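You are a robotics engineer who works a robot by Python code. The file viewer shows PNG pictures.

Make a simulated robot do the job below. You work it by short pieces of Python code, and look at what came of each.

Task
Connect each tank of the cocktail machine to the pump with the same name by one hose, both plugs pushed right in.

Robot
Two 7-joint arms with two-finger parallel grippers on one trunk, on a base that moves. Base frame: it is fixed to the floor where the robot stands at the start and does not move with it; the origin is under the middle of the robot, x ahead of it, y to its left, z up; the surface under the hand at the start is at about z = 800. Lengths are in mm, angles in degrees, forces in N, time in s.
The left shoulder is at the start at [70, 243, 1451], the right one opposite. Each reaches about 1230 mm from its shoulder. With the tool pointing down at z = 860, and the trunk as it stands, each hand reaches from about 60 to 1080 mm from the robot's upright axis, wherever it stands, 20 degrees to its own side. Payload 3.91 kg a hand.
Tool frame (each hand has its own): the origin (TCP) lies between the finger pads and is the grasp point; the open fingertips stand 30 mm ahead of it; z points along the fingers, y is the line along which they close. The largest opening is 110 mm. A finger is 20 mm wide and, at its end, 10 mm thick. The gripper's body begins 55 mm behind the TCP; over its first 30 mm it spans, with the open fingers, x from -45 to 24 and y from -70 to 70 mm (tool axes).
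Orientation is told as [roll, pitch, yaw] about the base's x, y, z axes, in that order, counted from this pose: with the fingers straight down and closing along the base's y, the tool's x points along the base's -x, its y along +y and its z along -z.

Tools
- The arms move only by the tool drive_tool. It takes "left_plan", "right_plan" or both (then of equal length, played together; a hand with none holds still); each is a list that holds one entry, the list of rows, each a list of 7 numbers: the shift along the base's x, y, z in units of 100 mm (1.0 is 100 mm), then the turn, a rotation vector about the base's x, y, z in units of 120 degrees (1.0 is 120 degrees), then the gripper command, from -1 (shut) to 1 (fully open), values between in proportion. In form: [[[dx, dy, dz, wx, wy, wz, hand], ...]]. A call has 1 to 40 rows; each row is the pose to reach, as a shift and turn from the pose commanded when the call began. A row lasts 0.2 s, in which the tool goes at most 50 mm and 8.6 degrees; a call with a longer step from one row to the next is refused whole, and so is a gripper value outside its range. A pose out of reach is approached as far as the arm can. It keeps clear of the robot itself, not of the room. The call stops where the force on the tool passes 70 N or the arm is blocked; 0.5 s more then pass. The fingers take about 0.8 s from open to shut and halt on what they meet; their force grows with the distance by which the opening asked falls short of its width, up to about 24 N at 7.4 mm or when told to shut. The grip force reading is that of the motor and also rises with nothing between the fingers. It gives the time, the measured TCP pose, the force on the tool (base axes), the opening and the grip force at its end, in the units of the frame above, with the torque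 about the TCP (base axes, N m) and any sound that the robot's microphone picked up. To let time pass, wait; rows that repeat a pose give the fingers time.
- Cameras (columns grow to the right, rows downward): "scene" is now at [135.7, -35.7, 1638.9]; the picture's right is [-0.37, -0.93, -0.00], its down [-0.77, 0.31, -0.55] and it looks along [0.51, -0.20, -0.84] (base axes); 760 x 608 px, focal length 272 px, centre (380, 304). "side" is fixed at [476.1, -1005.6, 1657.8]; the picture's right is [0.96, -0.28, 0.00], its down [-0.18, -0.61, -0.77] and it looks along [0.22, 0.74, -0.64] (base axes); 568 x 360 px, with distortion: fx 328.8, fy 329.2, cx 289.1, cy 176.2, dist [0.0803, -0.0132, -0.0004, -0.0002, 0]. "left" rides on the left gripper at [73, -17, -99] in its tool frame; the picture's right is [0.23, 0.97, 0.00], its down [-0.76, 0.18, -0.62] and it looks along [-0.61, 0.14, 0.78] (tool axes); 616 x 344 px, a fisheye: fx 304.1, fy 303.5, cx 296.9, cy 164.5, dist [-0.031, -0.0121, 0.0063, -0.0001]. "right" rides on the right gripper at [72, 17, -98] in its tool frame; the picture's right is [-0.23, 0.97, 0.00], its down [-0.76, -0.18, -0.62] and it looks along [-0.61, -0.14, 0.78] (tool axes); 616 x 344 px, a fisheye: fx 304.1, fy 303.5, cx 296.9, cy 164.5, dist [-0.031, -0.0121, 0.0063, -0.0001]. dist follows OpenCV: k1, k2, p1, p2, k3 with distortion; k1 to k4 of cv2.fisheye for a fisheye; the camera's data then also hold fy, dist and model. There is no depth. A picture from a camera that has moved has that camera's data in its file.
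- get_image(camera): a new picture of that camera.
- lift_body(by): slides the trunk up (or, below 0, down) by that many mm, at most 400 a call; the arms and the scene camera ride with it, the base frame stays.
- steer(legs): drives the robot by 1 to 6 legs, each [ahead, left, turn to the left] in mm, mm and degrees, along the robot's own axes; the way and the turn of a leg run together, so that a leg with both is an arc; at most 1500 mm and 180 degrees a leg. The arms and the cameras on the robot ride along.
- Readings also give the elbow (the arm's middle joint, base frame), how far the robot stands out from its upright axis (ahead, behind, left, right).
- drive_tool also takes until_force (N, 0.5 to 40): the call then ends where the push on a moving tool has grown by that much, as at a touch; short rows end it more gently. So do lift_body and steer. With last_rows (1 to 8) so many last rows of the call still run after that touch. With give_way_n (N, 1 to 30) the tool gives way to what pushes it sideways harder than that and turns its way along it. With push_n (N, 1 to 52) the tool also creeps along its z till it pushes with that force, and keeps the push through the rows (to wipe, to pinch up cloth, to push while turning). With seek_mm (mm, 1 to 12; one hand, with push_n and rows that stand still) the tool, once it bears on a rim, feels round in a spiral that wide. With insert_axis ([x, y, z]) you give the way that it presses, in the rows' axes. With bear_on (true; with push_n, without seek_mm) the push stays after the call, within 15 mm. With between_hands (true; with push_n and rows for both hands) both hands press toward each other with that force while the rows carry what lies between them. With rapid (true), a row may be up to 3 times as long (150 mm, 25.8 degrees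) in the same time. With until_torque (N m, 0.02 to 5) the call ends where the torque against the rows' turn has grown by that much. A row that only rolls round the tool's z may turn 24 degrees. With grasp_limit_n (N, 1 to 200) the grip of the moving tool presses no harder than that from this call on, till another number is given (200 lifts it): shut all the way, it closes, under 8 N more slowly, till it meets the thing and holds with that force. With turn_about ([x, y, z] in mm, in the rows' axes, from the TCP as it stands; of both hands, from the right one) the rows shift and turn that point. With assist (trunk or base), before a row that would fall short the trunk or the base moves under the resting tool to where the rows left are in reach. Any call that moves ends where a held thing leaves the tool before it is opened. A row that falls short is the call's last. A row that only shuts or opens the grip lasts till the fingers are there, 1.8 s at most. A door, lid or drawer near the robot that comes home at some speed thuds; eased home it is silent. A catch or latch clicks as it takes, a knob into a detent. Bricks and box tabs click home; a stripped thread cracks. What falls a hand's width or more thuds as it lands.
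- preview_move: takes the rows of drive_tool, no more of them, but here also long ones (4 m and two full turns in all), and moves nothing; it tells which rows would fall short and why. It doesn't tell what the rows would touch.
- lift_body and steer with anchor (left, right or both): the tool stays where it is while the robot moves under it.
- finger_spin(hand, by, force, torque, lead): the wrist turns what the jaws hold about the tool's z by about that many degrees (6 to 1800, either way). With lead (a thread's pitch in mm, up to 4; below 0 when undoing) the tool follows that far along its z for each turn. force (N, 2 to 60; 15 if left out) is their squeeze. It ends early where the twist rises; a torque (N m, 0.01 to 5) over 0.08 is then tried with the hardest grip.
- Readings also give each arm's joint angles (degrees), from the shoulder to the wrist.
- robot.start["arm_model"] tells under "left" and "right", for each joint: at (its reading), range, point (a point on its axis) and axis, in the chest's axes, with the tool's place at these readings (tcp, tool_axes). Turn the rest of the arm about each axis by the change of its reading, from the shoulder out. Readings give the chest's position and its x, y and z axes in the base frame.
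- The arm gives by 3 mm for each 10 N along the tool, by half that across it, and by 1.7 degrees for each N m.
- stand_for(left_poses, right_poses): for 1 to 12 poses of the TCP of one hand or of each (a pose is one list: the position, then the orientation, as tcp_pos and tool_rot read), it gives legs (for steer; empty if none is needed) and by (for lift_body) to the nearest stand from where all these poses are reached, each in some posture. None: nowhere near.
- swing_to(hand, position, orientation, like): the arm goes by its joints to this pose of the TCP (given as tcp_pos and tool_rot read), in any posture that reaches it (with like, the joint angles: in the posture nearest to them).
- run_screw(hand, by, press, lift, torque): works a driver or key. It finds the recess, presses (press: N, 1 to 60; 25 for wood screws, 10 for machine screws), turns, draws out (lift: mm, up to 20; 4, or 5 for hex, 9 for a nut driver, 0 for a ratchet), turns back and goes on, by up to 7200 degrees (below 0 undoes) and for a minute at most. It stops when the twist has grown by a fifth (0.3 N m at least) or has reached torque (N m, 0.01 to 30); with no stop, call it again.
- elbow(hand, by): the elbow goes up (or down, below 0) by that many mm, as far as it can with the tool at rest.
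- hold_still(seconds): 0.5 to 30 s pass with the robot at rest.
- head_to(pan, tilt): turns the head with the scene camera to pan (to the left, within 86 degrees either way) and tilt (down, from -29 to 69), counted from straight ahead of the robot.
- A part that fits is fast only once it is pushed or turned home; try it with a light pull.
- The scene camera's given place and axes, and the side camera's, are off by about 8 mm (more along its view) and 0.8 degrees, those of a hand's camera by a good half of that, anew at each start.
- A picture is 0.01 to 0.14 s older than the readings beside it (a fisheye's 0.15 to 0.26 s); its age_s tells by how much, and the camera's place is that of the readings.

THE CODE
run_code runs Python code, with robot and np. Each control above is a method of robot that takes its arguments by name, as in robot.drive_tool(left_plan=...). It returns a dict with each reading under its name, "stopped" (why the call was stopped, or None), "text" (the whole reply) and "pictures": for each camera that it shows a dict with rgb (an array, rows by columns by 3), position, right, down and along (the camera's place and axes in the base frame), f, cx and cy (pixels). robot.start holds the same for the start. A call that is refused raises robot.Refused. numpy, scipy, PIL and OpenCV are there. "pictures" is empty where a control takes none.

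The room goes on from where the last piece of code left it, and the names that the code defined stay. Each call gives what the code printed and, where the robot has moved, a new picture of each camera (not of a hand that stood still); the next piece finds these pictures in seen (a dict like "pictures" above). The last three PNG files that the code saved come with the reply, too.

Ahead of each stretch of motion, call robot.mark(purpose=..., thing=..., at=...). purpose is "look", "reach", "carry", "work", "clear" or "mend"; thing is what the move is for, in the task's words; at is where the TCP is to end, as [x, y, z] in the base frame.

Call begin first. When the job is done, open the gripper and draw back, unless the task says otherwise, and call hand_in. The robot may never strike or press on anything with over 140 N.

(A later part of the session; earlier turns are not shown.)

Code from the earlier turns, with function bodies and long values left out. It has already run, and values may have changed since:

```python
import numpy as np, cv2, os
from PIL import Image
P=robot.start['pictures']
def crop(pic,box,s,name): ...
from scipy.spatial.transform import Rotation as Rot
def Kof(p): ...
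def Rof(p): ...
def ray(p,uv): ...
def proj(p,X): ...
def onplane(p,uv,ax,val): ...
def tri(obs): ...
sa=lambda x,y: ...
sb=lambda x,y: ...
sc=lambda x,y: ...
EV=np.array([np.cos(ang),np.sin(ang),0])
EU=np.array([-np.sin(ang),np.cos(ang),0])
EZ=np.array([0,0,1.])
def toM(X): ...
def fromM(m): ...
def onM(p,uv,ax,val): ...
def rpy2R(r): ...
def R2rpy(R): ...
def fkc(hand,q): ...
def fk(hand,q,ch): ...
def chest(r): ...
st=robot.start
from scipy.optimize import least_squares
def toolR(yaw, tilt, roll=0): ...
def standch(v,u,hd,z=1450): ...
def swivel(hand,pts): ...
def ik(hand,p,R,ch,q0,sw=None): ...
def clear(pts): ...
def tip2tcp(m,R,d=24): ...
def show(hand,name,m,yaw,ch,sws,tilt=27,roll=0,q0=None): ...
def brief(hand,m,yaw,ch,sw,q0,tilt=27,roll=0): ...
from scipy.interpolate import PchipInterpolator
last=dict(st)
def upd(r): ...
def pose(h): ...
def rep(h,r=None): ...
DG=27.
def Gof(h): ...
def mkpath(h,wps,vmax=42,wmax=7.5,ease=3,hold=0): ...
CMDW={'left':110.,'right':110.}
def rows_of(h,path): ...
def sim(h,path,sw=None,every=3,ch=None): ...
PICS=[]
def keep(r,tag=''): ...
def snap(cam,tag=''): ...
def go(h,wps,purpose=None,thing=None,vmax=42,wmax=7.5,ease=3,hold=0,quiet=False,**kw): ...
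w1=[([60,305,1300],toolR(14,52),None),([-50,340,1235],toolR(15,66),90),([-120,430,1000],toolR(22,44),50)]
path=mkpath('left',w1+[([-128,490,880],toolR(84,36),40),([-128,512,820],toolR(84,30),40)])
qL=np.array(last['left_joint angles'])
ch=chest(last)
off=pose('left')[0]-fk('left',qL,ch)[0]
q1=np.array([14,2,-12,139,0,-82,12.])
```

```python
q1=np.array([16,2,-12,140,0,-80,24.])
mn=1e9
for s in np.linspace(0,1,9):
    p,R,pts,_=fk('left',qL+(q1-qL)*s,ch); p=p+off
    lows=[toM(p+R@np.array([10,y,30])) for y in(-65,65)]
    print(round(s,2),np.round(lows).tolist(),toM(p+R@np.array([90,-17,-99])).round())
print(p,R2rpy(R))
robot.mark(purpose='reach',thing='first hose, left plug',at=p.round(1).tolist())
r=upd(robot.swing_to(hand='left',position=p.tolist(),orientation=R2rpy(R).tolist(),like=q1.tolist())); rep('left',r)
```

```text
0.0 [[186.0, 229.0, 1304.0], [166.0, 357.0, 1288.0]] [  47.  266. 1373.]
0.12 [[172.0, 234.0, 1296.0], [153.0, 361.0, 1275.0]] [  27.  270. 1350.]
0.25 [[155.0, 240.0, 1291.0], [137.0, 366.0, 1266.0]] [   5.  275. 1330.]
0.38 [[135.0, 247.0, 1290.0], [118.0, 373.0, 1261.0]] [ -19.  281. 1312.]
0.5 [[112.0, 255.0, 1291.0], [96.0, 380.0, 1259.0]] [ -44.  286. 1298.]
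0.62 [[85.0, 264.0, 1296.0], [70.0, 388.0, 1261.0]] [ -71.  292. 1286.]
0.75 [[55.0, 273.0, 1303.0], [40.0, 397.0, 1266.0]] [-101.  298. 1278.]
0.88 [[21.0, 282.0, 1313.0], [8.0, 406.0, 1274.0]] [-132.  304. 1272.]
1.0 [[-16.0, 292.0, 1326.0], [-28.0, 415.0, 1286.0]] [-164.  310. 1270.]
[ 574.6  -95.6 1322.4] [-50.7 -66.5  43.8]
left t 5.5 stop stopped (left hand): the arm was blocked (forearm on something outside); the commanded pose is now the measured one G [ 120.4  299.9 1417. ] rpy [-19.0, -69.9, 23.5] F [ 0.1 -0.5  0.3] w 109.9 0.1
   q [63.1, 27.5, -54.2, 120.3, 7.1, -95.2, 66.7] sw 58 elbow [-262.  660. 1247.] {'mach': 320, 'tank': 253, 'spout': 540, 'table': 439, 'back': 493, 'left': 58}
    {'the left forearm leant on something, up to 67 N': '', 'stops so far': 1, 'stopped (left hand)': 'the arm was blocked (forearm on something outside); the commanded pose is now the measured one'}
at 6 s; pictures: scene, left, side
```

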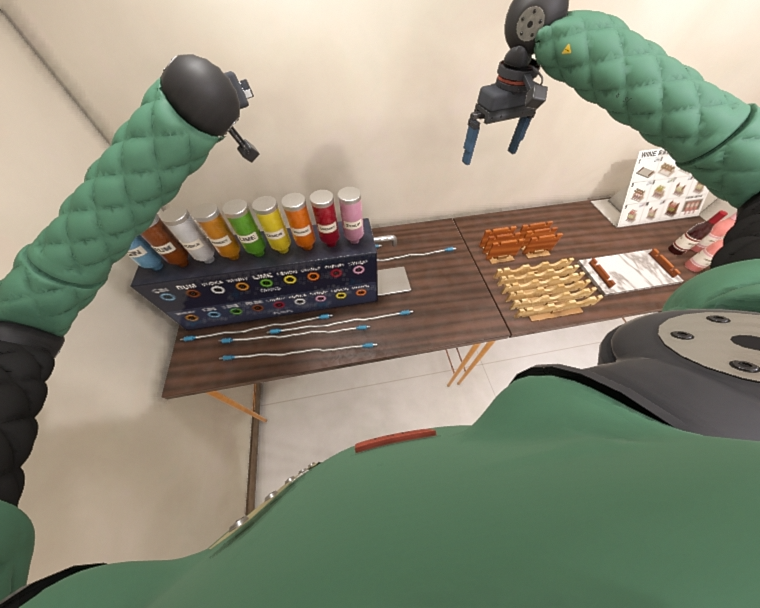

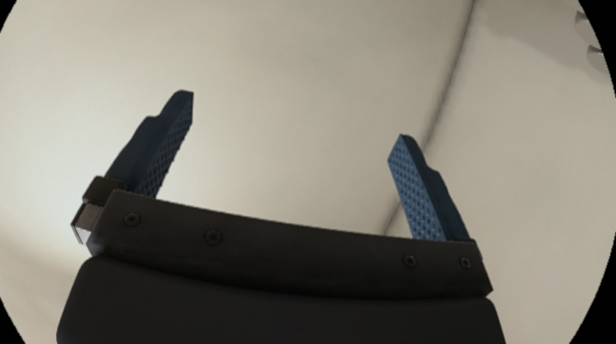

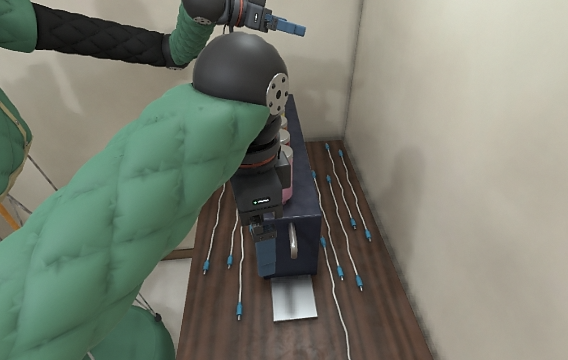

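```python
print(r['text'][:600])
ch=chest(last); q=np.array(last['left_joint angles']); p,R,pts,_=fk('left',q,ch)
for sw in (50,35,20,10):
    qq,e=ik('left',p,R,ch,q,sw); pp=fk('left',qq,ch)[2]; print(sw,qq.round(),toM(pp[3]).round(),clear(pp))
robot.mark(purpose='mend',thing='left elbow off the wall',at=last['left_tcp_pos'])
r=upd(robot.elbow(hand='left',by=-150)); rep('left',r)
```

```text
t: 5.5
left_tcp_pos: [706.2, -182.1, 1425.8]
left_tool_rot: [-19.0, -69.9, 23.5]
left_contact_force: [0.0, -0.5, 0.3]
left_wrist_torque: [-0.01, 0.0, 0.02]
left_grip_width: 109.9
left_grasp_force: 0.1
left_joint angles: [63.1, 27.5, -54.2, 120.3, 7.1, -95.2, 66.7]
left_elbow: [417.4, 241.0, 1247.0]
right_tcp_pos: [516.6, -707.1, 1339.7]
right_tool_rot: [0.1, 0.2, 0.5]
right_contact_force: [-0.6, 0.3, -0.6]
right_wrist_torque: [0.02, 0.01, 0.01]
right_grip_width: 109.9
right_grasp_force: 0.0
right_joint angles: [54.6, 74.7, -39.2, 119.8, -90.0, 108.4, -139.0]
right_elbow: [126.0, -986.9, 1377.8
50 [ 57.  23. -47. 120.   3. -96.  60.] [-265.  622. 1199.] {'mach': 297, 'tank': 241, 'spout': 539, 'table': 391, 'back': 493, 'left': 93}
35 [ 49.  14. -36. 120.  -5. -96.  46.] [-274.  539. 1124.] {'mach': 272, 'tank': 228, 'spout': 523, 'table': 317, 'back': 493, 'left': 176}
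20 [ 42.   3. -27. 120. -13. -93.  33.] [-288.  440. 1072.] {'mach': 264, 'tank': 223, 'spout': 490, 'table': 270, 'back': 493, 'left': 275}
10 [ 39.  -4. -21. 120. -18. -91.  24.] [-299.  369. 1052.] {'mach': 266, 'tank': 224, 'spout': 463, 'table': 255, 'back': 493, 'left': 346}
left t 7.3 stop None G [ 120.2  299.8 1417.4] rpy [-19.0, -69.8, 23.4] F [-0.6 -0.1  0.3] w 109.9 0.1
   q [45.5, 9.5, -32.0, 120.4, -8.4, -95.0, 40.2] sw 29 elbow [-279.  496. 1099.] {'mach': 267, 'tank': 225, 'spout': 511, 'table': 293, 'back': 493, 'left': 216}
    {'the left forearm leant on something, up to 11 N': '', 'stops so far': 1}
at 7 s; pictures: scene, side
```

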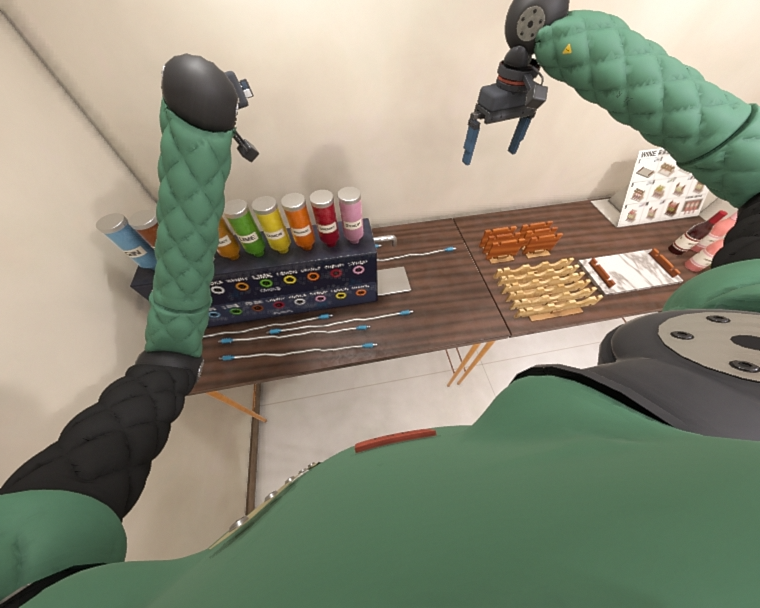

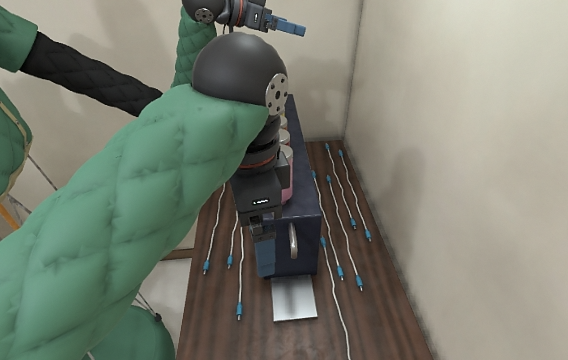

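```python
print(R2rpy(toolR(15,66)))
w1=[([10,300,1330],toolR(14,70),None),([-70,320,1200],toolR(18,62),90),([-120,400,1000],toolR(25,44),50)]
path=mkpath('left',w1); print(len(path)); sim('left',path,every=2)
```

```text
[ -0. -66.   5.]
15
0 [ 113.  300. 1413.] [45, 10, -32, 121, -8, -96, 40] e0.0 sw 29 el [-269.  497. 1087.] m254 t213 sp499 tb280 b486 L218
2 [  60.  300. 1377.] [41, 13, -35, 128, -10, -98, 38] e0.0 sw 31 el [-306.  520. 1060.] m280 t243 sp503 tb264 b539 L195
4 [   2.  300. 1321.] [34, 17, -38, 135, -13, -99, 39] e0.0 sw 32 el [-363.  540. 1024.] m314 t275 sp500 tb259 b595 L175
6 [ -45.  309. 1254.] [26, 19, -39, 138, -16, -100, 42] e0.0 sw 32 el [-429.  554.  991.] m340 t288 sp490 tb279 b635 L161
8 [ -78.  325. 1179.] [19, 22, -39, 139, -17, -99, 46] e0.0 sw 31 el [-498.  568.  969.] m338 t292 sp478 tb321 b656 L147
10 [-102.  351. 1104.] [11, 25, -37, 138, -15, -96, 49] e0.0 sw 31 el [-564.  585.  961.] m313 t296 sp472 tb345 b666 L130
12 [-117.  385. 1029.] [6, 28, -34, 134, -11, -93, 52] e0.0 sw 33 el [-617.  601.  962.] m285 t292 sp474 tb337 b662 L114
14 [-120.  400. 1000.] [4, 29, -32, 132, -8, -92, 53] e0.0 sw 34 el [-632.  607.  964.] m272 t287 sp475 tb325 b657 L108
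at 7 s; pictures: none, as the robot has not moved
```

```python
r=upd(robot.elbow(hand='left',by=-45)); rep('left',r)
w1=[([10,300,1330],toolR(14,70),None),([-55,312,1235],toolR(16,65),95)]
path=mkpath('left',w1); print(len(path)); sim('left',path,every=3)
r=go('left',w1,'reach','first hose, left plug')
```

```text
left t 8.5 stop None G [ 119.9  299.7 1418.4] rpy [-18.9, -69.7, 23.2] F [ 0.1 -0.2 -0.4] w 109.9 0.0
   q [38.7, -4.1, -21.5, 120.4, -17.2, -91.4, 24.2] sw 10 elbow [-299.  372. 1053.] {'mach': 266, 'tank': 224, 'spout': 465, 'table': 254, 'back': 494, 'left': 343}
    {'stops so far': 1}
9
0 [ 113.  300. 1415.] [38, -4, -22, 121, -17, -92, 24] e0.0 sw 11 el [-288.  369. 1043.] m253 t213 sp453 tb242 b486 L346
3 [  33.  300. 1354.] [29, 1, -26, 131, -19, -94, 21] e0.0 sw 13 el [-360.  397.  989.] m298 t259 sp479 tb229 b565 L318
6 [ -40.  307. 1263.] [17, 5, -28, 138, -22, -93, 24] e0.0 sw 12 el [-470.  415.  937.] m343 t288 sp491 tb283 b632 L300
8 [ -55.  312. 1235.] [14, 6, -28, 139, -23, -92, 25] e0.0 sw 12 el [-500.  418.  928.] m347 t291 sp488 tb303 b644 L297
left t 11.6 stop None G [ -56.6  313.  1235.5] rpy [0.2, -65.0, 5.9] F [-1.2 -0.1 -0.2] w 94.9 0.0
   q [13.5, 5.2, -28.2, 138.8, -23.7, -91.4, 24.8] sw 11 elbow [-517.  419.  931.] {'mach': 362, 'tank': 306, 'spout': 502, 'table': 319, 'back': 658, 'left': 298}
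    {"left joints allow a turn about the tool's z of": [320.0, -30.0], 'stops so far': 1}
at 12 s; pictures: scene, left, side
```

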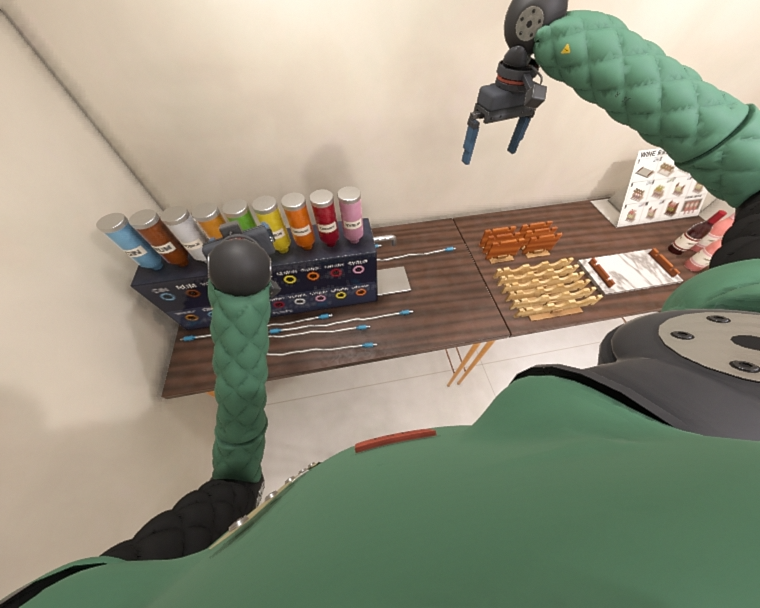

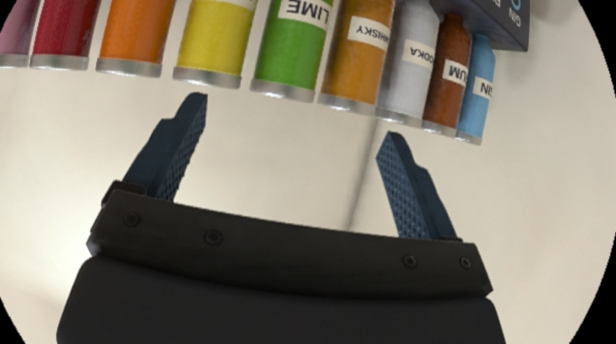

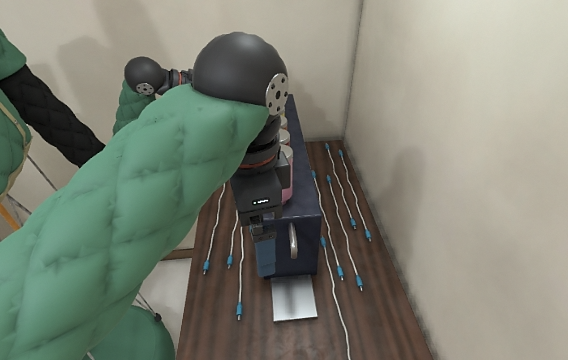

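```python
w1=[([-100,350,1120],toolR(14,54),80),([-120,410,985],toolR(14,40),70)]
path=mkpath('left',w1); print(len(path)); sim('left',path,every=3)
r=go('left',w1)
A1=snap('left','face1')
def big(p,name,s=2.4,box=None,flip=True,pts=None):
    im=np.ascontiguousarray(p['rgb']).astype(np.uint8); box=box or (0,0,im.shape[1],im.shape[0])
    x0,y0,x1,y1=[int(round(b)) for b in box]
    im=np.array(Image.fromarray(im).crop((x0,y0,x1,y1)).resize((int((x1-x0)*s),int((y1-y0)*s)),Image.BICUBIC))
    if pts is not None:
        for (x,y) in np.atleast_2d(pts):
            cv2.drawMarker(im,(int(round((x-x0+.5)*s)),int(round((y-y0+.5)*s))),(255,0,255),cv2.MARKER_CROSS,9,1)
    if flip: im=im[::-1,::-1]
    Image.fromarray(im).save(name)
big(A1,'a.png')
```

```text
9
0 [ -60.  315. 1228.] [13, 6, -28, 139, -23, -92, 24] e0.0 sw 11 el [-511.  416.  925.] m349 t294 sp490 tb309 b648 L299
3 [ -98.  346. 1130.] [3, 10, -23, 139, -15, -89, 25] e0.0 sw 12 el [-606.  447.  912.] m330 t301 sp495 tb349 b670 L268
6 [-118.  395. 1015.] [-4, 14, -17, 134, -5, -86, 25] e0.0 sw 15 el [-675.  476.  916.] m284 t292 sp499 tb332 b662 L239
8 [-120.  410.  985.] [-5, 15, -16, 131, -3, -86, 25] e0.0 sw 17 el [-685.  484.  918.] m269 t285 sp502 tb317 b655 L231
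left t 14.3 stop None G [-121.1  409.9  985.1] rpy [-0.4, -40.0, 4.2] F [-0.1 -0.1  0. ] w 70.4 0.0
   q [-4.6, 15.5, -15.8, 130.9, -2.4, -84.7, 25.4] sw 17 elbow [-693.  487.  925.] {'mach': 280, 'tank': 296, 'spout': 512, 'table': 326, 'back': 666, 'left': 226}
    {"left joints allow a turn about the tool's z of": [300.0, -50.0], 'stops so far': 1}
at 14 s; pictures: scene, left, side, a.png
```

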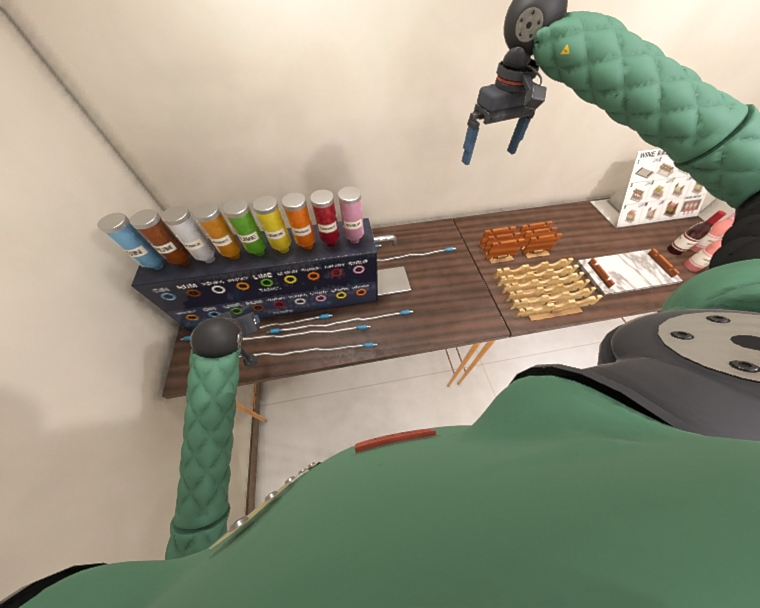

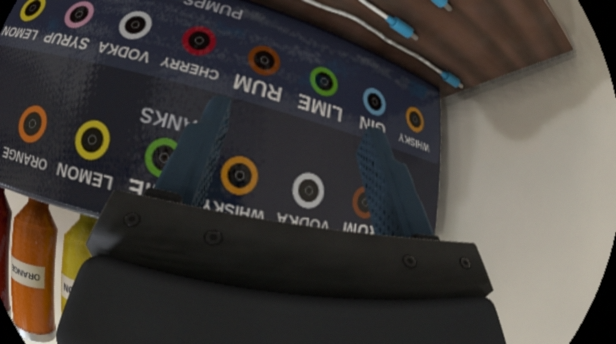

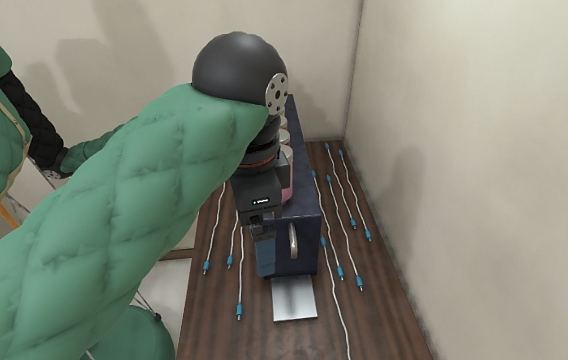

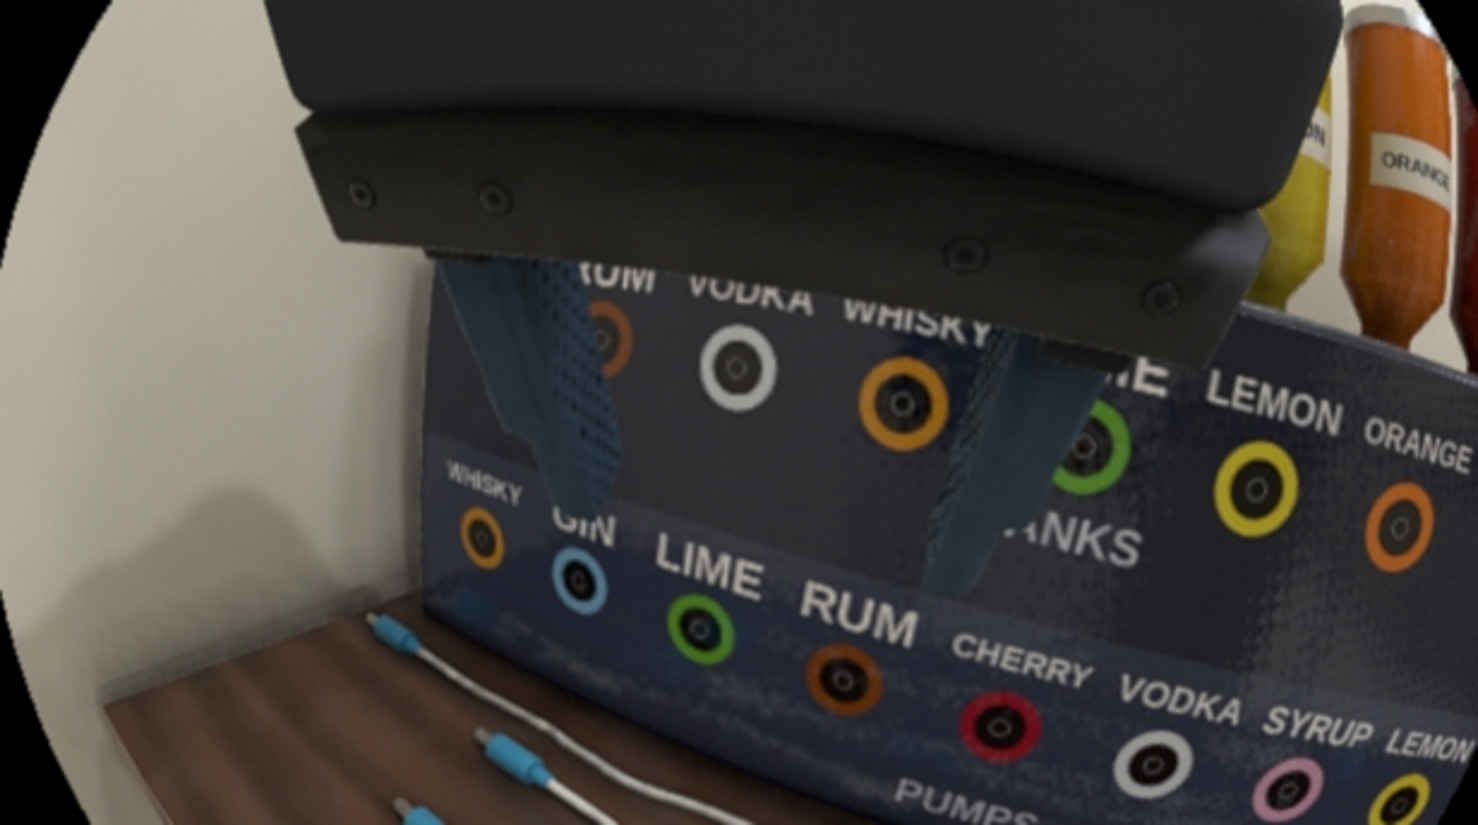

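```python
def rect(p,origin,ax1,ax2,n1,n2,res):
    """picture resampled on a plane (base frame vectors); pixel (i,j)=origin+j*res*ax1+i*res*ax2"""
    j,i=np.meshgrid(np.arange(n1),np.arange(n2))
    X=origin+j[...,None]*res*ax1+i[...,None]*res*ax2
    uv=proj(p,X.reshape(-1,3)).reshape(n2,n1,2).astype(np.float32)
    beh=((X-p['position'])@p['along'])<0; uv[beh]=-10
    return cv2.remap(np.ascontiguousarray(p['rgb']).astype(np.uint8),uv[...,0],uv[...,1],cv2.INTER_CUBIC)
def faceview(p,u0=680,u1=0,z0=1070,z1=800,res=.5,v=0): return rect(p,fromM([v,u0,z0]),-EU,-EZ,int((u0-u1)/res),int((z0-z1)/res),res)
Image.fromarray(faceview(A1)).save('a.png')
fl=lambda x,y,s=2.4:((1478-x)/s-.5,(825-y)/s-.5)
lo=[(483,538),(580,580),(700,629),(843,680),(1000,727),(1153,764),(1288,789),(1398,804)]
upp=[(602,339),(738,367),(903,404),(1085,446),(1256,489),(1400,527)]
print(onM(A1,[fl(*a) for a in lo],0,0)); print(onM(A1,[fl(*a) for a in upp],0,0))
path=mkpath('left',[([-128,485,885],toolR(84,36),40)]); sim('left',path,every=3)
print(robot.preview_move(left_plan=[rows_of('left',path)])['text'])
```

```text
[[  0.  605.4 884.6]
 [  0.  541.2 884.6]
 [  0.  476.9 883.7]
 [  0.  412.  883.2]
 [  0.  346.2 883.1]
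 [  0.  280.5 883. ]
 [  0.  214.3 882.8]
 [  0.  148.3 882.4]]
[[  0.  541.5 996.1]
 [  0.  476.8 996.1]
 [  0.  411.8 995.8]
 [  0.  346.  995.9]
 [  0.  280.6 995.8]
 [  0.  214.1 996. ]]
0 [-121.  411.  983.] [-4, 15, -16, 131, -3, -86, 26] e0.0 sw 16 el [-688.  482.  921.] m269 t286 sp502 tb317 b656 L233
3 [-123.  432.  956.] [-5, 9, -15, 127, -17, -89, 37] e0.0 sw 9 el [-684.  423.  910.] m244 t267 sp471 tb292 b637 L292
6 [-125.  455.  925.] [-4, 2, -12, 121, -30, -94, 50] e0.0 sw 1 el [-663.  364.  905.] m203 t230 sp437 tb258 b600 L351
9 [-127.  479.  893.] [-1, -4, -8, 114, -40, -99, 64] e0.0 sw -5 el [-627.  318.  907.] m154 t184 sp414 tb223 b554 L359
11 [-128.  485.  885.] [0, -5, -6, 111, -42, -101, 67] e0.0 sw -7 el [-616.  308.  909.] m141 t171 sp411 tb215 b541 L357
every row is in reach
at 14 s; pictures: scene, side, a.png
```

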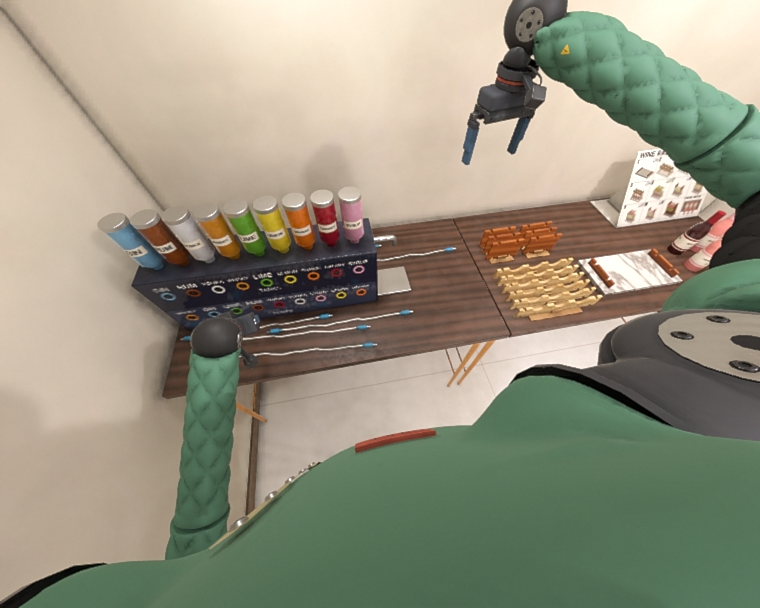

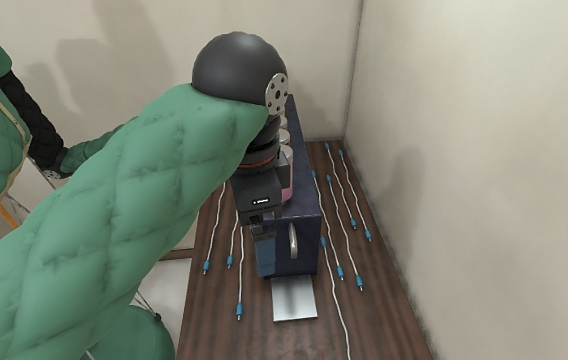

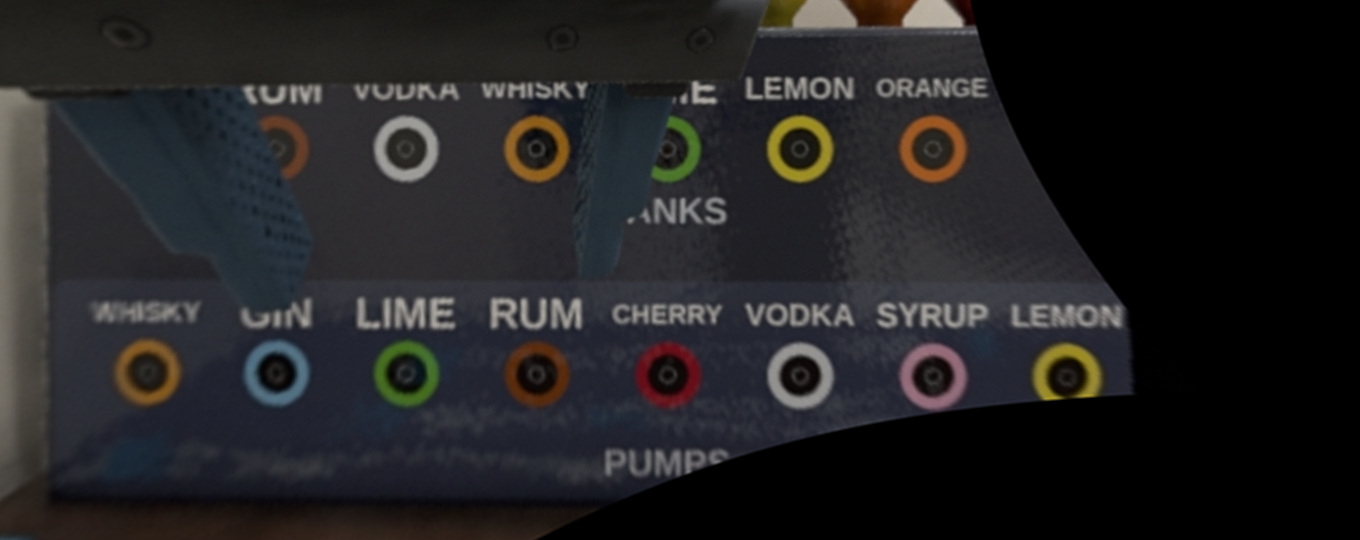

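```python
r=go('left',[([-126,490,878],toolR(84,32),40)])
A2=snap('left','pre h1L'); big(A2,'a.png')
```

```text
left t 17.5 stop None G [-125.   490.5  878.6] rpy [0.1, -32.1, 74.0] F [0.3 0.1 0. ] w 39.6 0.0
   q [0.3, -6.2, -3.4, 111.5, -37.8, -100.7, 65.8] sw -8 elbow [-614.  305.  915.] {'mach': 147, 'tank': 177, 'spout': 432, 'table': 223, 'back': 547, 'left': 336}
    {"left joints allow a turn about the tool's z of": [340.0, 0.0], 'stops so far': 1}
at 18 s; pictures: scene, left, side, a.png
```

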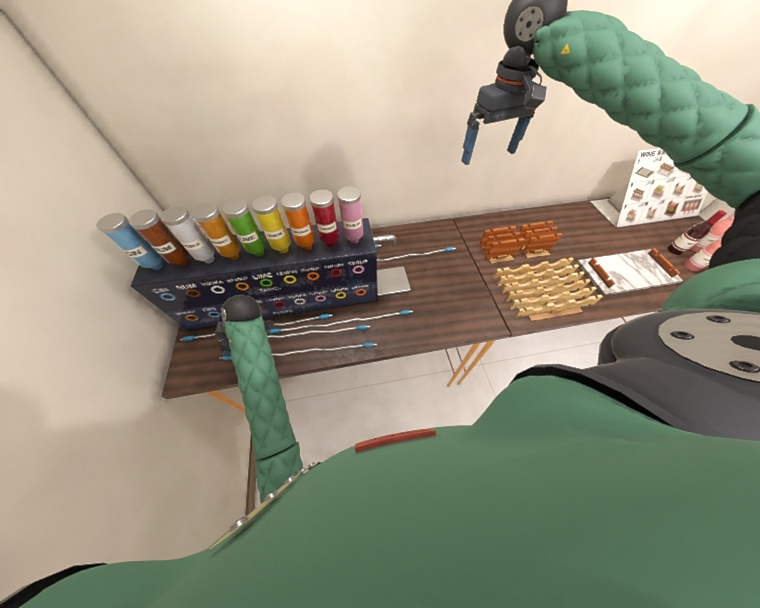

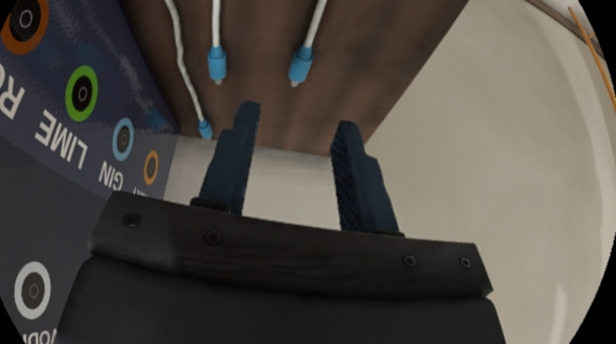

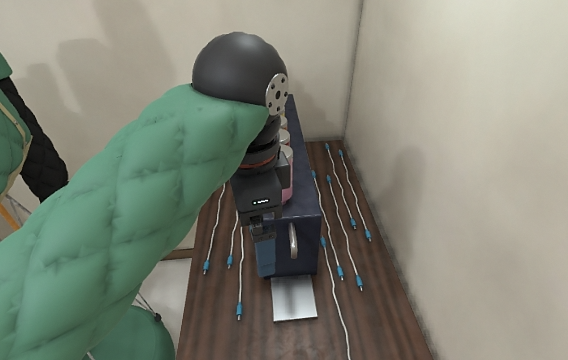

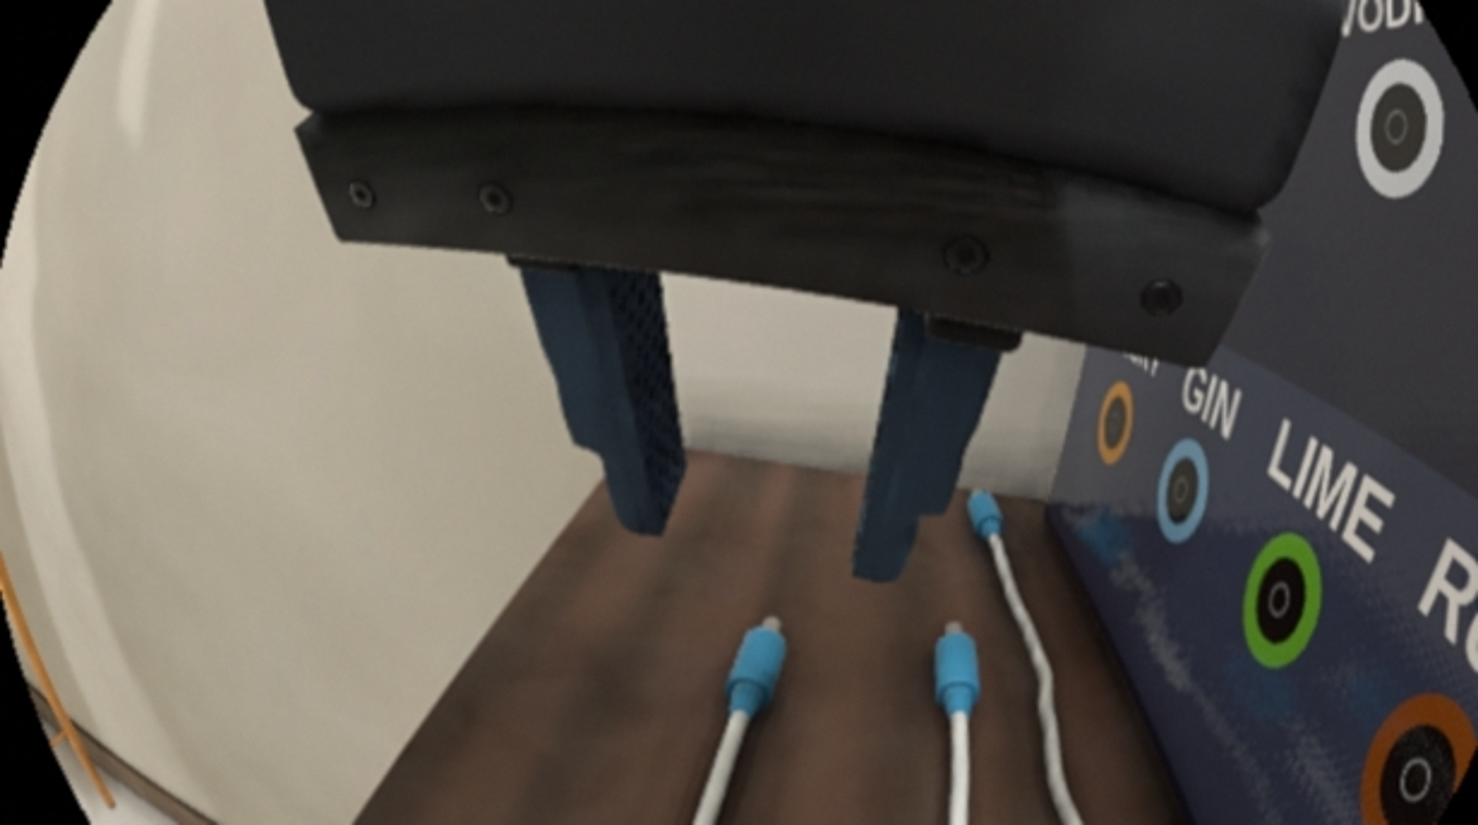

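```python
from scipy.ndimage import map_coordinates, gaussian_filter
CAL={'left':np.zeros(6),'right':np.zeros(6)}
MP=np.array([5.,606,884,0,66,113])   # v0,u0(col 0),z0(pumps),yaw deg,pitch,row gap
def cor(p,cal=None):
    d=CAL[p['cam']] if cal is None else cal
    R=Rof(p); U,_,Vt=np.linalg.svd(R); R=U@Vt
    Rn=R@Rot.from_rotvec(np.radians(d[3:])).as_matrix()
    return dict(p,position=np.array(p['position'])+R@d[:3],right=Rn[:,0],down=Rn[:,1],along=Rn[:,2])
def sockM(row,j,mp=None):
    mp=MP if mp is None else mp; a=np.radians(mp[3]); s=-(j-4)*mp[4]
    return np.array([mp[0]-np.sin(a)*s,mp[1]-4*mp[4]+np.cos(a)*s,mp[2]+(mp[5] if row=='t' else 0)])
def ringfit(p,m0,search=10,dbg=None):
    pc=cor(p); res=.25; n=241
    o=fromM(m0)+EU*30+EZ*30
    im=rect(pc,o,-EU,-EZ,n,n,res).astype(float)
    sm=np.stack([gaussian_filter(im[...,k],1.5) for k in range(3)],-1)
    mx=sm.max(-1)
    yy,xx=np.mgrid[-70:71,-70:71]; rr=np.hypot(xx,yy)*res
    ker=((rr>11)&(rr<15))*1.;ker/=ker.sum(); k2=((rr>5)&(rr<9))*1.; ker-=k2/k2.sum()
    sc_=cv2.filter2D(mx,-1,ker); s=int(search/res)
    sub=sc_[120-s:121+s,120-s:121+s]; iy,ix=np.unravel_index(sub.argmax(),sub.shape); c=np.array([ix+120-s,iy+120-s],float)
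    th=np.linspace(0,2*np.pi,72,endpoint=False); out=None
    for it in range(2):
        E=[]
        for kind,(r0,r1,sg) in enumerate([(7.5,13,1),(13.5,19.5,-1)]):
            rs=np.arange(r0,r1,.1)/res
            for t in th:
                pr=map_coordinates(mx,[c[1]+rs*np.sin(t),c[0]+rs*np.cos(t)],order=1); g=np.gradient(pr)*sg
                if g.max()<0.35: continue
                w=np.maximum(g-.5*g.max(),0); r_=(w*rs).sum()/w.sum()
                E.append((c[0]+r_*np.cos(t),c[1]+r_*np.sin(t),kind))
        if len(E)<50: return None
        E=np.array(E); k=E[:,2].astype(int)
        f=lambda x:np.hypot(E[:,0]-x[0],E[:,1]-x[1])-x[2:][k]
        s_=least_squares(f,[c[0],c[1],10.3/res,16.3/res],loss='cauchy',f_scale=1.2); c=s_.x[:2]
    inl=(abs(f(s_.x))<2.2).sum()/144
    X=o-EU*c[0]*res-EZ*c[1]*res
    return dict(uv=proj(pc,X),m=toM(X),inl=inl,r=s_.x[2:]*res)
OBS=[]
def addobs(p,names,search=10,mininl=.6,verbose=True):
    for nm in names:
        m0=sockM(nm[0],int(nm[1])); uv=proj(cor(p),fromM(m0))
        if not(8<uv[0]<608 and 8<uv[1]<336): continue
        f=ringfit(p,m0,search)
        if f is None: print(nm,'none'); continue
        if verbose: print(nm,f['m']-m0,'inl %.2f'%f['inl'],f['r'])
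        if f['inl']>=mininl: OBS.append((p,nm,f['uv']))
addobs(A1,['p0','p1','p2','p3','p4','p5','p6','t2','t3','t5','t6'])
addobs(A2,['p0','p1','p2','p3','t2'],search=14)
tiles=[]
left_pics=[dict(P['left'],cam='left'),A1,A2]
big(A2,'a.png',s=8,box=(215,80,375,180),flip=False)
big(A1,'b.png',s=5,box=(170,80,420,190),flip=False)
big(left_pics[0],'c.png',s=5,box=(150,80,450,190),flip=False)
```

```text
p0 [ 0.   5.4 -3. ] inl 1.00 [10.3 16.3]
p1 [ 0.   5.5 -3.2] inl 1.00 [10.1 16.4]
p2 [ 0.   5.2 -3.6] inl 1.00 [10.3 16.4]
p3 [-0.   4.7 -4. ] inl 1.00 [10.4 16.4]
p4 [ 0.   3.8 -4.3] inl 1.00 [10.4 16.5]
p5 [ 0.   2.4 -4.7] inl 1.00 [10.4 16.7]
p6 [ 0.   0.6 -5.1] inl 0.95 [10.5 16.7]
t2 [ 0.   5.4 -1.9] inl 1.00 [10.6 16.4]
t3 [ 0.   4.9 -2. ] inl 1.00 [10.6 16.5]
t5 [ 0.   2.6 -2. ] inl 1.00 [10.6 16.8]
t6 [ 0.   0.8 -2. ] inl 1.00 [10.8 16.8]
p0 [0.  0.5 6.9] inl 0.21 [ 9.9 15.6]
p1 [ 0.  -2.3  4.6] inl 0.15 [10.5 16. ]
p2 [  0.   17.2 -11.3] inl 0.83 [10.7 17. ]
t2 [ 0.  17.2 -4.9] inl 0.88 [11.  17.2]
at 18 s; pictures: a.png, b.png, c.png
```

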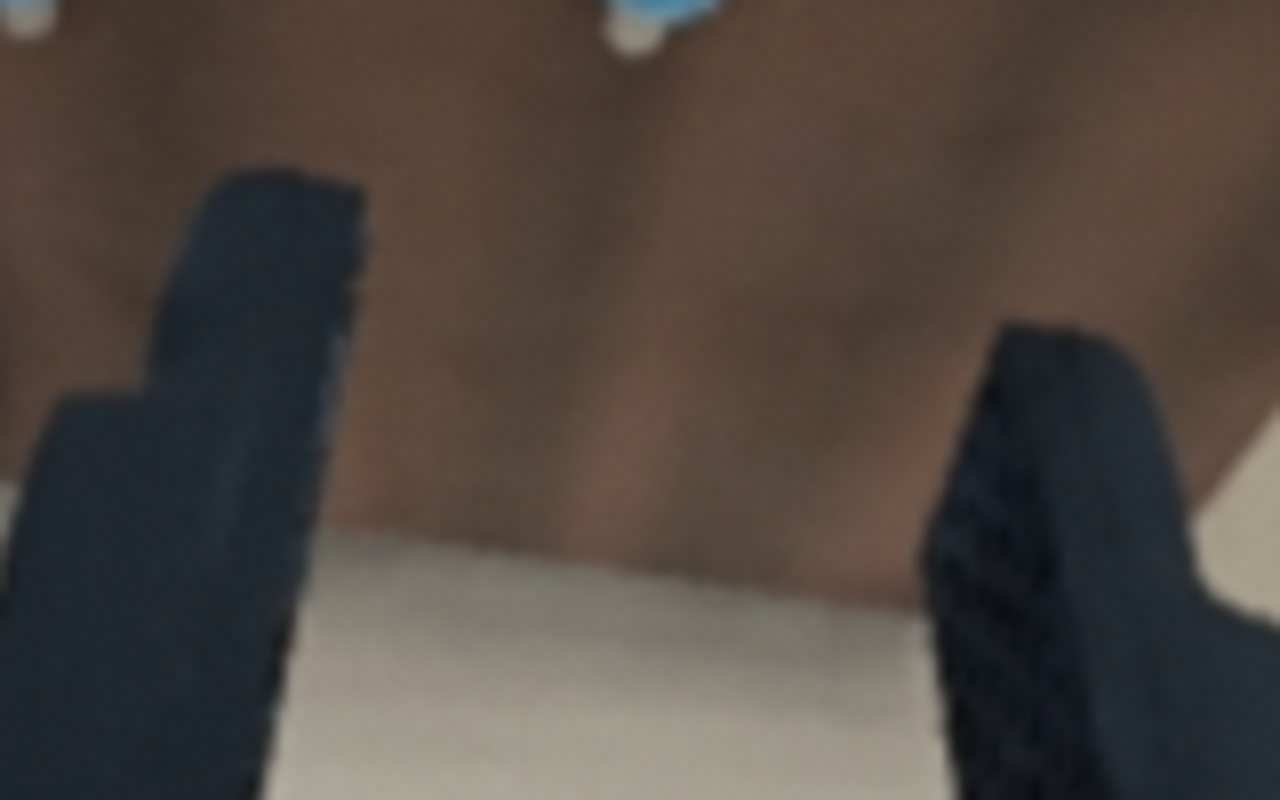

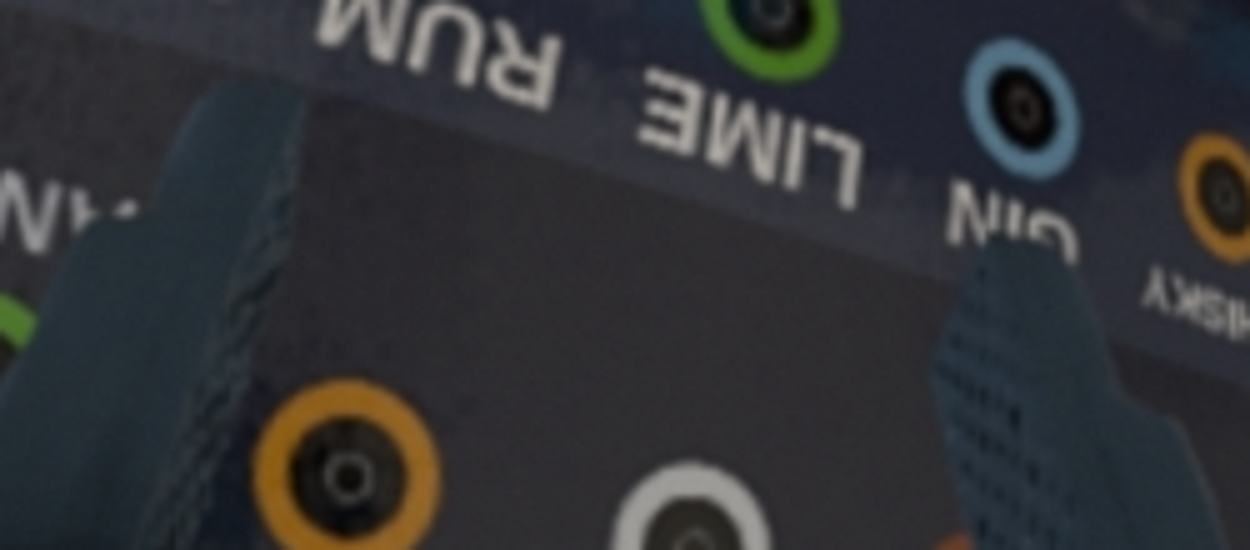

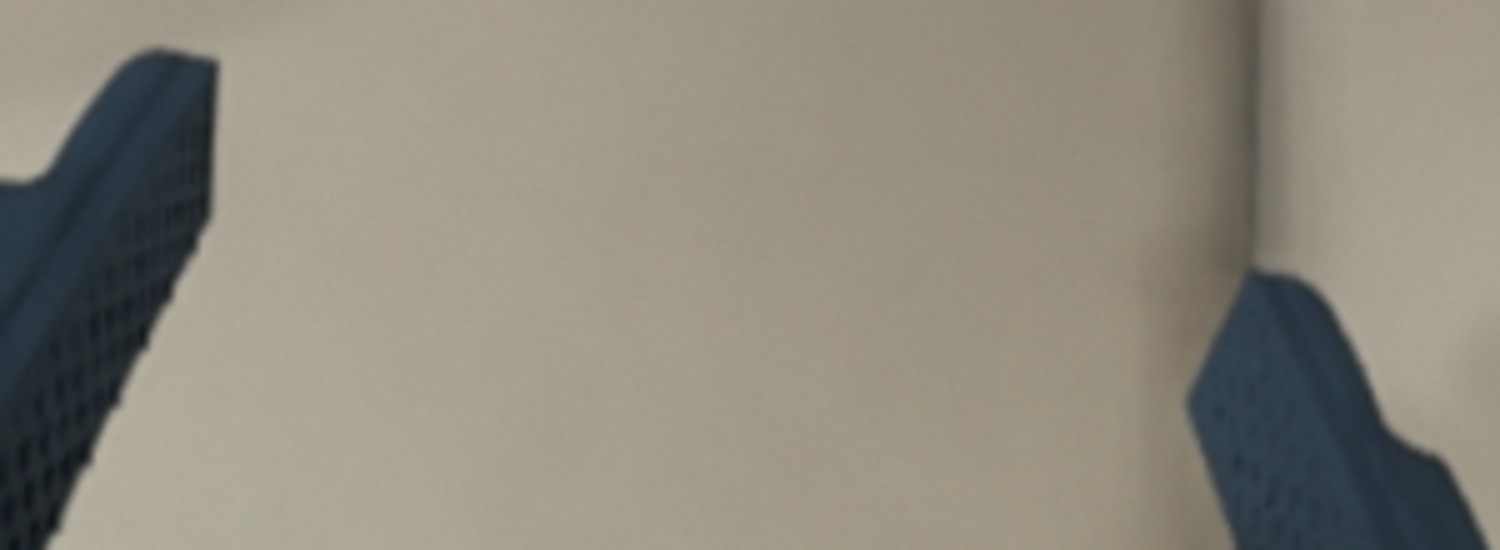

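```python
left_pics[0]['tcp']=(np.array(st['left_tcp_pos']),rpy2R(st['left_tool_rot']))
FOBS=[(left_pics[0],109.9,(1,-1),(193.1,91.9)),(left_pics[0],109.9,(-1,-1),(191.7,123.1)),(left_pics[0],109.9,(1,1),(399.9,132.7)),(left_pics[0],109.9,(-1,1),(386.7,160.1)),
(A2,39.6,(1,-1),(260.4,102.9)),(A2,39.6,(1,1),(339.5,119.8)),(A2,39.6,(-1,1),(329.8,148.3)),
(A1,70.4,(1,-1),(230.5,97.9)),(A1,70.4,(1,1),(367.5,126.7)),(A1,70.4,(-1,1),(355.9,153.1))]
FP=np.array([10.,30,0])
def BA(verbose=True):
    global MP,FP
    pics=[]; 
    for o in OBS:
        if not any(o[0] is x for x in pics): pics.append(o[0])
    idx=[[i for i,x in enumerate(pics) if x is o[0]][0] for o in OBS]
    def f(x,split=False):
        cal={'left':x[0:6],'right':x[6:12]}; mp=x[12:18]; fp=x[18:21]; dp=x[21:].reshape(-1,6)
        pcs=[cor(p,cal[p['cam']]+dp[i]) for i,p in enumerate(pics)]
        e1=np.array([proj(pcs[i],fromM(sockM(o[1][0],int(o[1][1]),mp)))-o[2] for i,o in zip(idx,OBS)])
        e2=np.array([proj(cor(p,cal[p['cam']]),p['tcp'][0]+p['tcp'][1]@np.array([s[0]*fp[0],s[1]*(w/2+fp[2]),fp[1]]))-uv for p,w,s,uv in FOBS])
        if split: return e1,e2
        sg=np.array([3,3,3,.4,.4,.4])
        return np.r_[e1.ravel()/.25,e2.ravel()/.6,x[0:6]/sg,x[6:12]/sg,(fp-[10,30,0])/[.7,.7,.5],(dp/[.3,.3,.3,.06,.06,.06]).ravel()]
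    s=least_squares(f,np.r_[CAL['left'],CAL['right'],MP,FP,np.zeros(6*len(pics))],loss='soft_l1',f_scale=2)
    x=s.x; CAL['left']=x[:6];CAL['right']=x[6:12];MP=x[12:18];FP=x[18:21]
    e1,e2=f(x,True); sd=np.sqrt(np.diag(np.linalg.inv(s.jac.T@s.jac)))
    with np.printoptions(precision=2):
        print('calL',CAL['left'],'calR',CAL['right']);print('MP',MP,'+-',sd[12:18],'FP',FP,'rms',np.sqrt((e1**2).mean()).round(2),np.sqrt((e2**2).mean()).round(2))
        if verbose: print(x[21:].reshape(-1,6))
BA()
OBS=[o for o in OBS if o[0] is not A2]
addobs(A2,['p0','p1','p2','p3','t2'],search=8)
BA()
```

```text
calL [ -0.15  -1.21 -10.49   0.01   0.11   0.08] calR [ 0. -0.  0. -0. -0. -0.]
MP [  4.5  620.15 874.77  -0.52  69.57 119.56] +- [1.39 1.7  0.83 0.31 0.36 0.66] FP [ 9.81 29.78  1.13] rms 0.04 1.43
[[ 0.15 -0.01  0.04 -0.    0.03 -0.01]
 [-0.01 -0.01 -0.15  0.01 -0.02 -0.01]]
p0 [ 0.  -0.8  0.1] inl 1.00 [10.8 16.9]
p1 [-0. -0. -0.] inl 1.00 [10.8 17. ]
p2 [ 0.   0.3 -0.1] inl 1.00 [10.8 17. ]
p3 [ 0.   0.5 -0. ] inl 0.60 [10.9 17. ]
t2 [ 0.   0.1 -0.1] inl 1.00 [11.  17.1]
calL [  0.05  -1.23 -10.83  -0.02   0.05   0.08] calR [-0.  0. -0. -0.  0. -0.]
MP [  4.46 620.24 874.81  -0.65  69.64 119.75] +- [1.38 1.68 0.8  0.3  0.36 0.64] FP [ 9.83 29.74  1.2 ] rms 0.07 1.43
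[[ 0.18  0.02  0.07 -0.    0.01  0.  ]
 [ 0.01 -0.05 -0.2   0.01  0.   -0.01]]
at 18 s; pictures: none, as the robot has not moved
```

```python
def BA(verbose=False,fix=False):
    global MP,FP
    pics=[]
    for o in OBS:
        if not any(o[0] is x for x in pics): pics.append(o[0])
    idx=[[i for i,x in enumerate(pics) if x is o[0]][0] for o in OBS]
    def f(x,split=False):
        cal={'left':x[0:6],'right':x[6:12]}; mp=x[12:18]; fp=x[18:21]; dp=x[21:].reshape(-1,6)
        pcs=[cor(p,cal[p['cam']]+dp[i]) for i,p in enumerate(pics)]
        e1=np.array([proj(pcs[i],fromM(sockM(o[1][0],int(o[1][1]),mp)))-o[2] for i,o in zip(idx,OBS)])
        e2=np.array([proj(cor(p,cal[p['cam']]),p['tcp'][0]+p['tcp'][1]@np.array([s[0]*fp[0],s[1]*(w/2+fp[2]),fp[1]]))-uv for p,w,s,uv in FOBS])
        if split: return e1,e2
        sg=np.array([4,4,9,.45,.45,.45])
        return np.r_[e1.ravel()/.2,e2.ravel()/.6,x[0:6]/sg,x[6:12]/sg,(fp-[10,30,0])/[.7,1,1],(dp/[.3,.3,.3,.06,.06,.06]).ravel(),(mp[4:]-[70,120])/(.05 if fix else 5)]
    s=least_squares(f,np.r_[CAL['left'],CAL['right'],MP,FP,np.zeros(6*len(pics))],loss='soft_l1',f_scale=2)
    x=s.x; CAL['left']=x[:6];CAL['right']=x[6:12];MP=x[12:18];FP=x[18:21]
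    e1,e2=f(x,True); sd=np.sqrt(np.diag(np.linalg.inv(s.jac.T@s.jac)))
    with np.printoptions(precision=2):
        print('calL',CAL['left'],'calR',CAL['right']);print('MP',MP,'+-',sd[12:18],'FP',FP,'rms',np.sqrt((e1**2).mean()).round(2),np.sqrt((e2**2).mean()).round(2))
        if verbose: print(x[21:].reshape(-1,6)); print(e2.T)
BA(True); BA(True,True)
print('table edge/base of machine', onM(cor(A1),[fl(600,722),fl(425,612)],0,MP[0]))
print('h2L nipple',*tri([(cor(A1),fl(478,733)),(cor(A2),fl(952,626))]), toM(tri([(cor(A1),fl(478,733)),(cor(A2),fl(952,626))])[0]))
print('h1L nipple',toM(tri([(cor(A1),fl(400,802)),(cor(A2),fl(773,621))])[0]))
print('h4L nipple',toM(tri([(cor(A1),fl(370,617)),(cor(A2),fl(978,490))])[0]))
def topview(p,v0,v1,u0,u1,z,res=.25,grid=10):
    # picture up = +v, left = +u
    im=rect(cor(p) if p['cam'] in CAL else p,fromM([v1,u1,z]),-EU,-EV,int((u1-u0)/res),int((v1-v0)/res),res).copy()
    im=np.clip(255*(im/255.)**.75,0,255).astype(np.uint8)
    if grid:
        for u in range(int(np.ceil(u0/grid))*grid,int(u1),grid):
            x=int((u1-u)/res); cv2.line(im,(x,0),(x,8),(255,255,0),1); cv2.putText(im,str(u),(x-12,20),0,.35,(255,255,0),1)
        for v in range(int(np.ceil(v0/grid))*grid,int(v1),grid):
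            y=int((v1-v)/res); cv2.line(im,(0,y),(8,y),(255,255,0),1); cv2.putText(im,str(v),(10,y+4),0,.35,(255,255,0),1)
    return im
Image.fromarray(topview(A2,-160,-20,460,600,812,res=.15)).save('a.png')
big(A2,'b.png',s=9,box=(195,10,345,100))
```

```text
calL [  0.14  -1.16 -11.37  -0.03   0.02   0.07] calR [-0.  0. -0. -0.  0. -0.]
MP [  4.54 620.31 874.89  -0.68  69.77 119.97] +- [1.4  1.71 0.86 0.31 0.35 0.62] FP [ 9.86 29.7   1.38] rms 0.06 1.43
[[ 0.1   0.08  0.07 -0.01 -0.01  0.  ]
 [ 0.05 -0.08 -0.11  0.01  0.02 -0.02]]
[[ 1.16  0.84  0.23  0.21 -2.38 -1.27 -2.15 -0.33  1.1   0.43]
 [-2.33 -1.38 -1.51 -1.61  0.55 -0.09  1.09  1.21  0.7   3.14]]
calL [ -0.15  -1.25 -11.65  -0.08   0.11   0.04] calR [-0.  0.  0.  0. -0. -0.]
MP [  4.96 620.91 874.93  -0.62  69.94 120.03] +- [0.76 0.92 0.72 0.27 0.05 0.05] FP [ 9.87 29.66  1.45] rms 0.08 1.43
[[ 0.05  0.07 -0.02 -0.02 -0.03  0.01]
 [-0.01 -0.08 -0.03  0.02  0.03 -0.02]]
[[ 1.26  0.89  0.23  0.17 -2.33 -1.11 -2.04 -0.24  1.19  0.47]
 [-2.41 -1.46 -1.45 -1.59  0.5  -0.04  1.09  1.15  0.76  3.15]]
table edge/base of machine [[  5.  531.2 797.5]
 [  5.  669.5 808.8]]
h2L nipple [601.8 107.6 808.3] [0.2, 0.2] [-57.5 561.1 808.3]
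h1L nipple [-120.7  549.8  808.8]
h4L nipple [-26.2 687.7 808.9]
at 18 s; pictures: a.png, b.png
```

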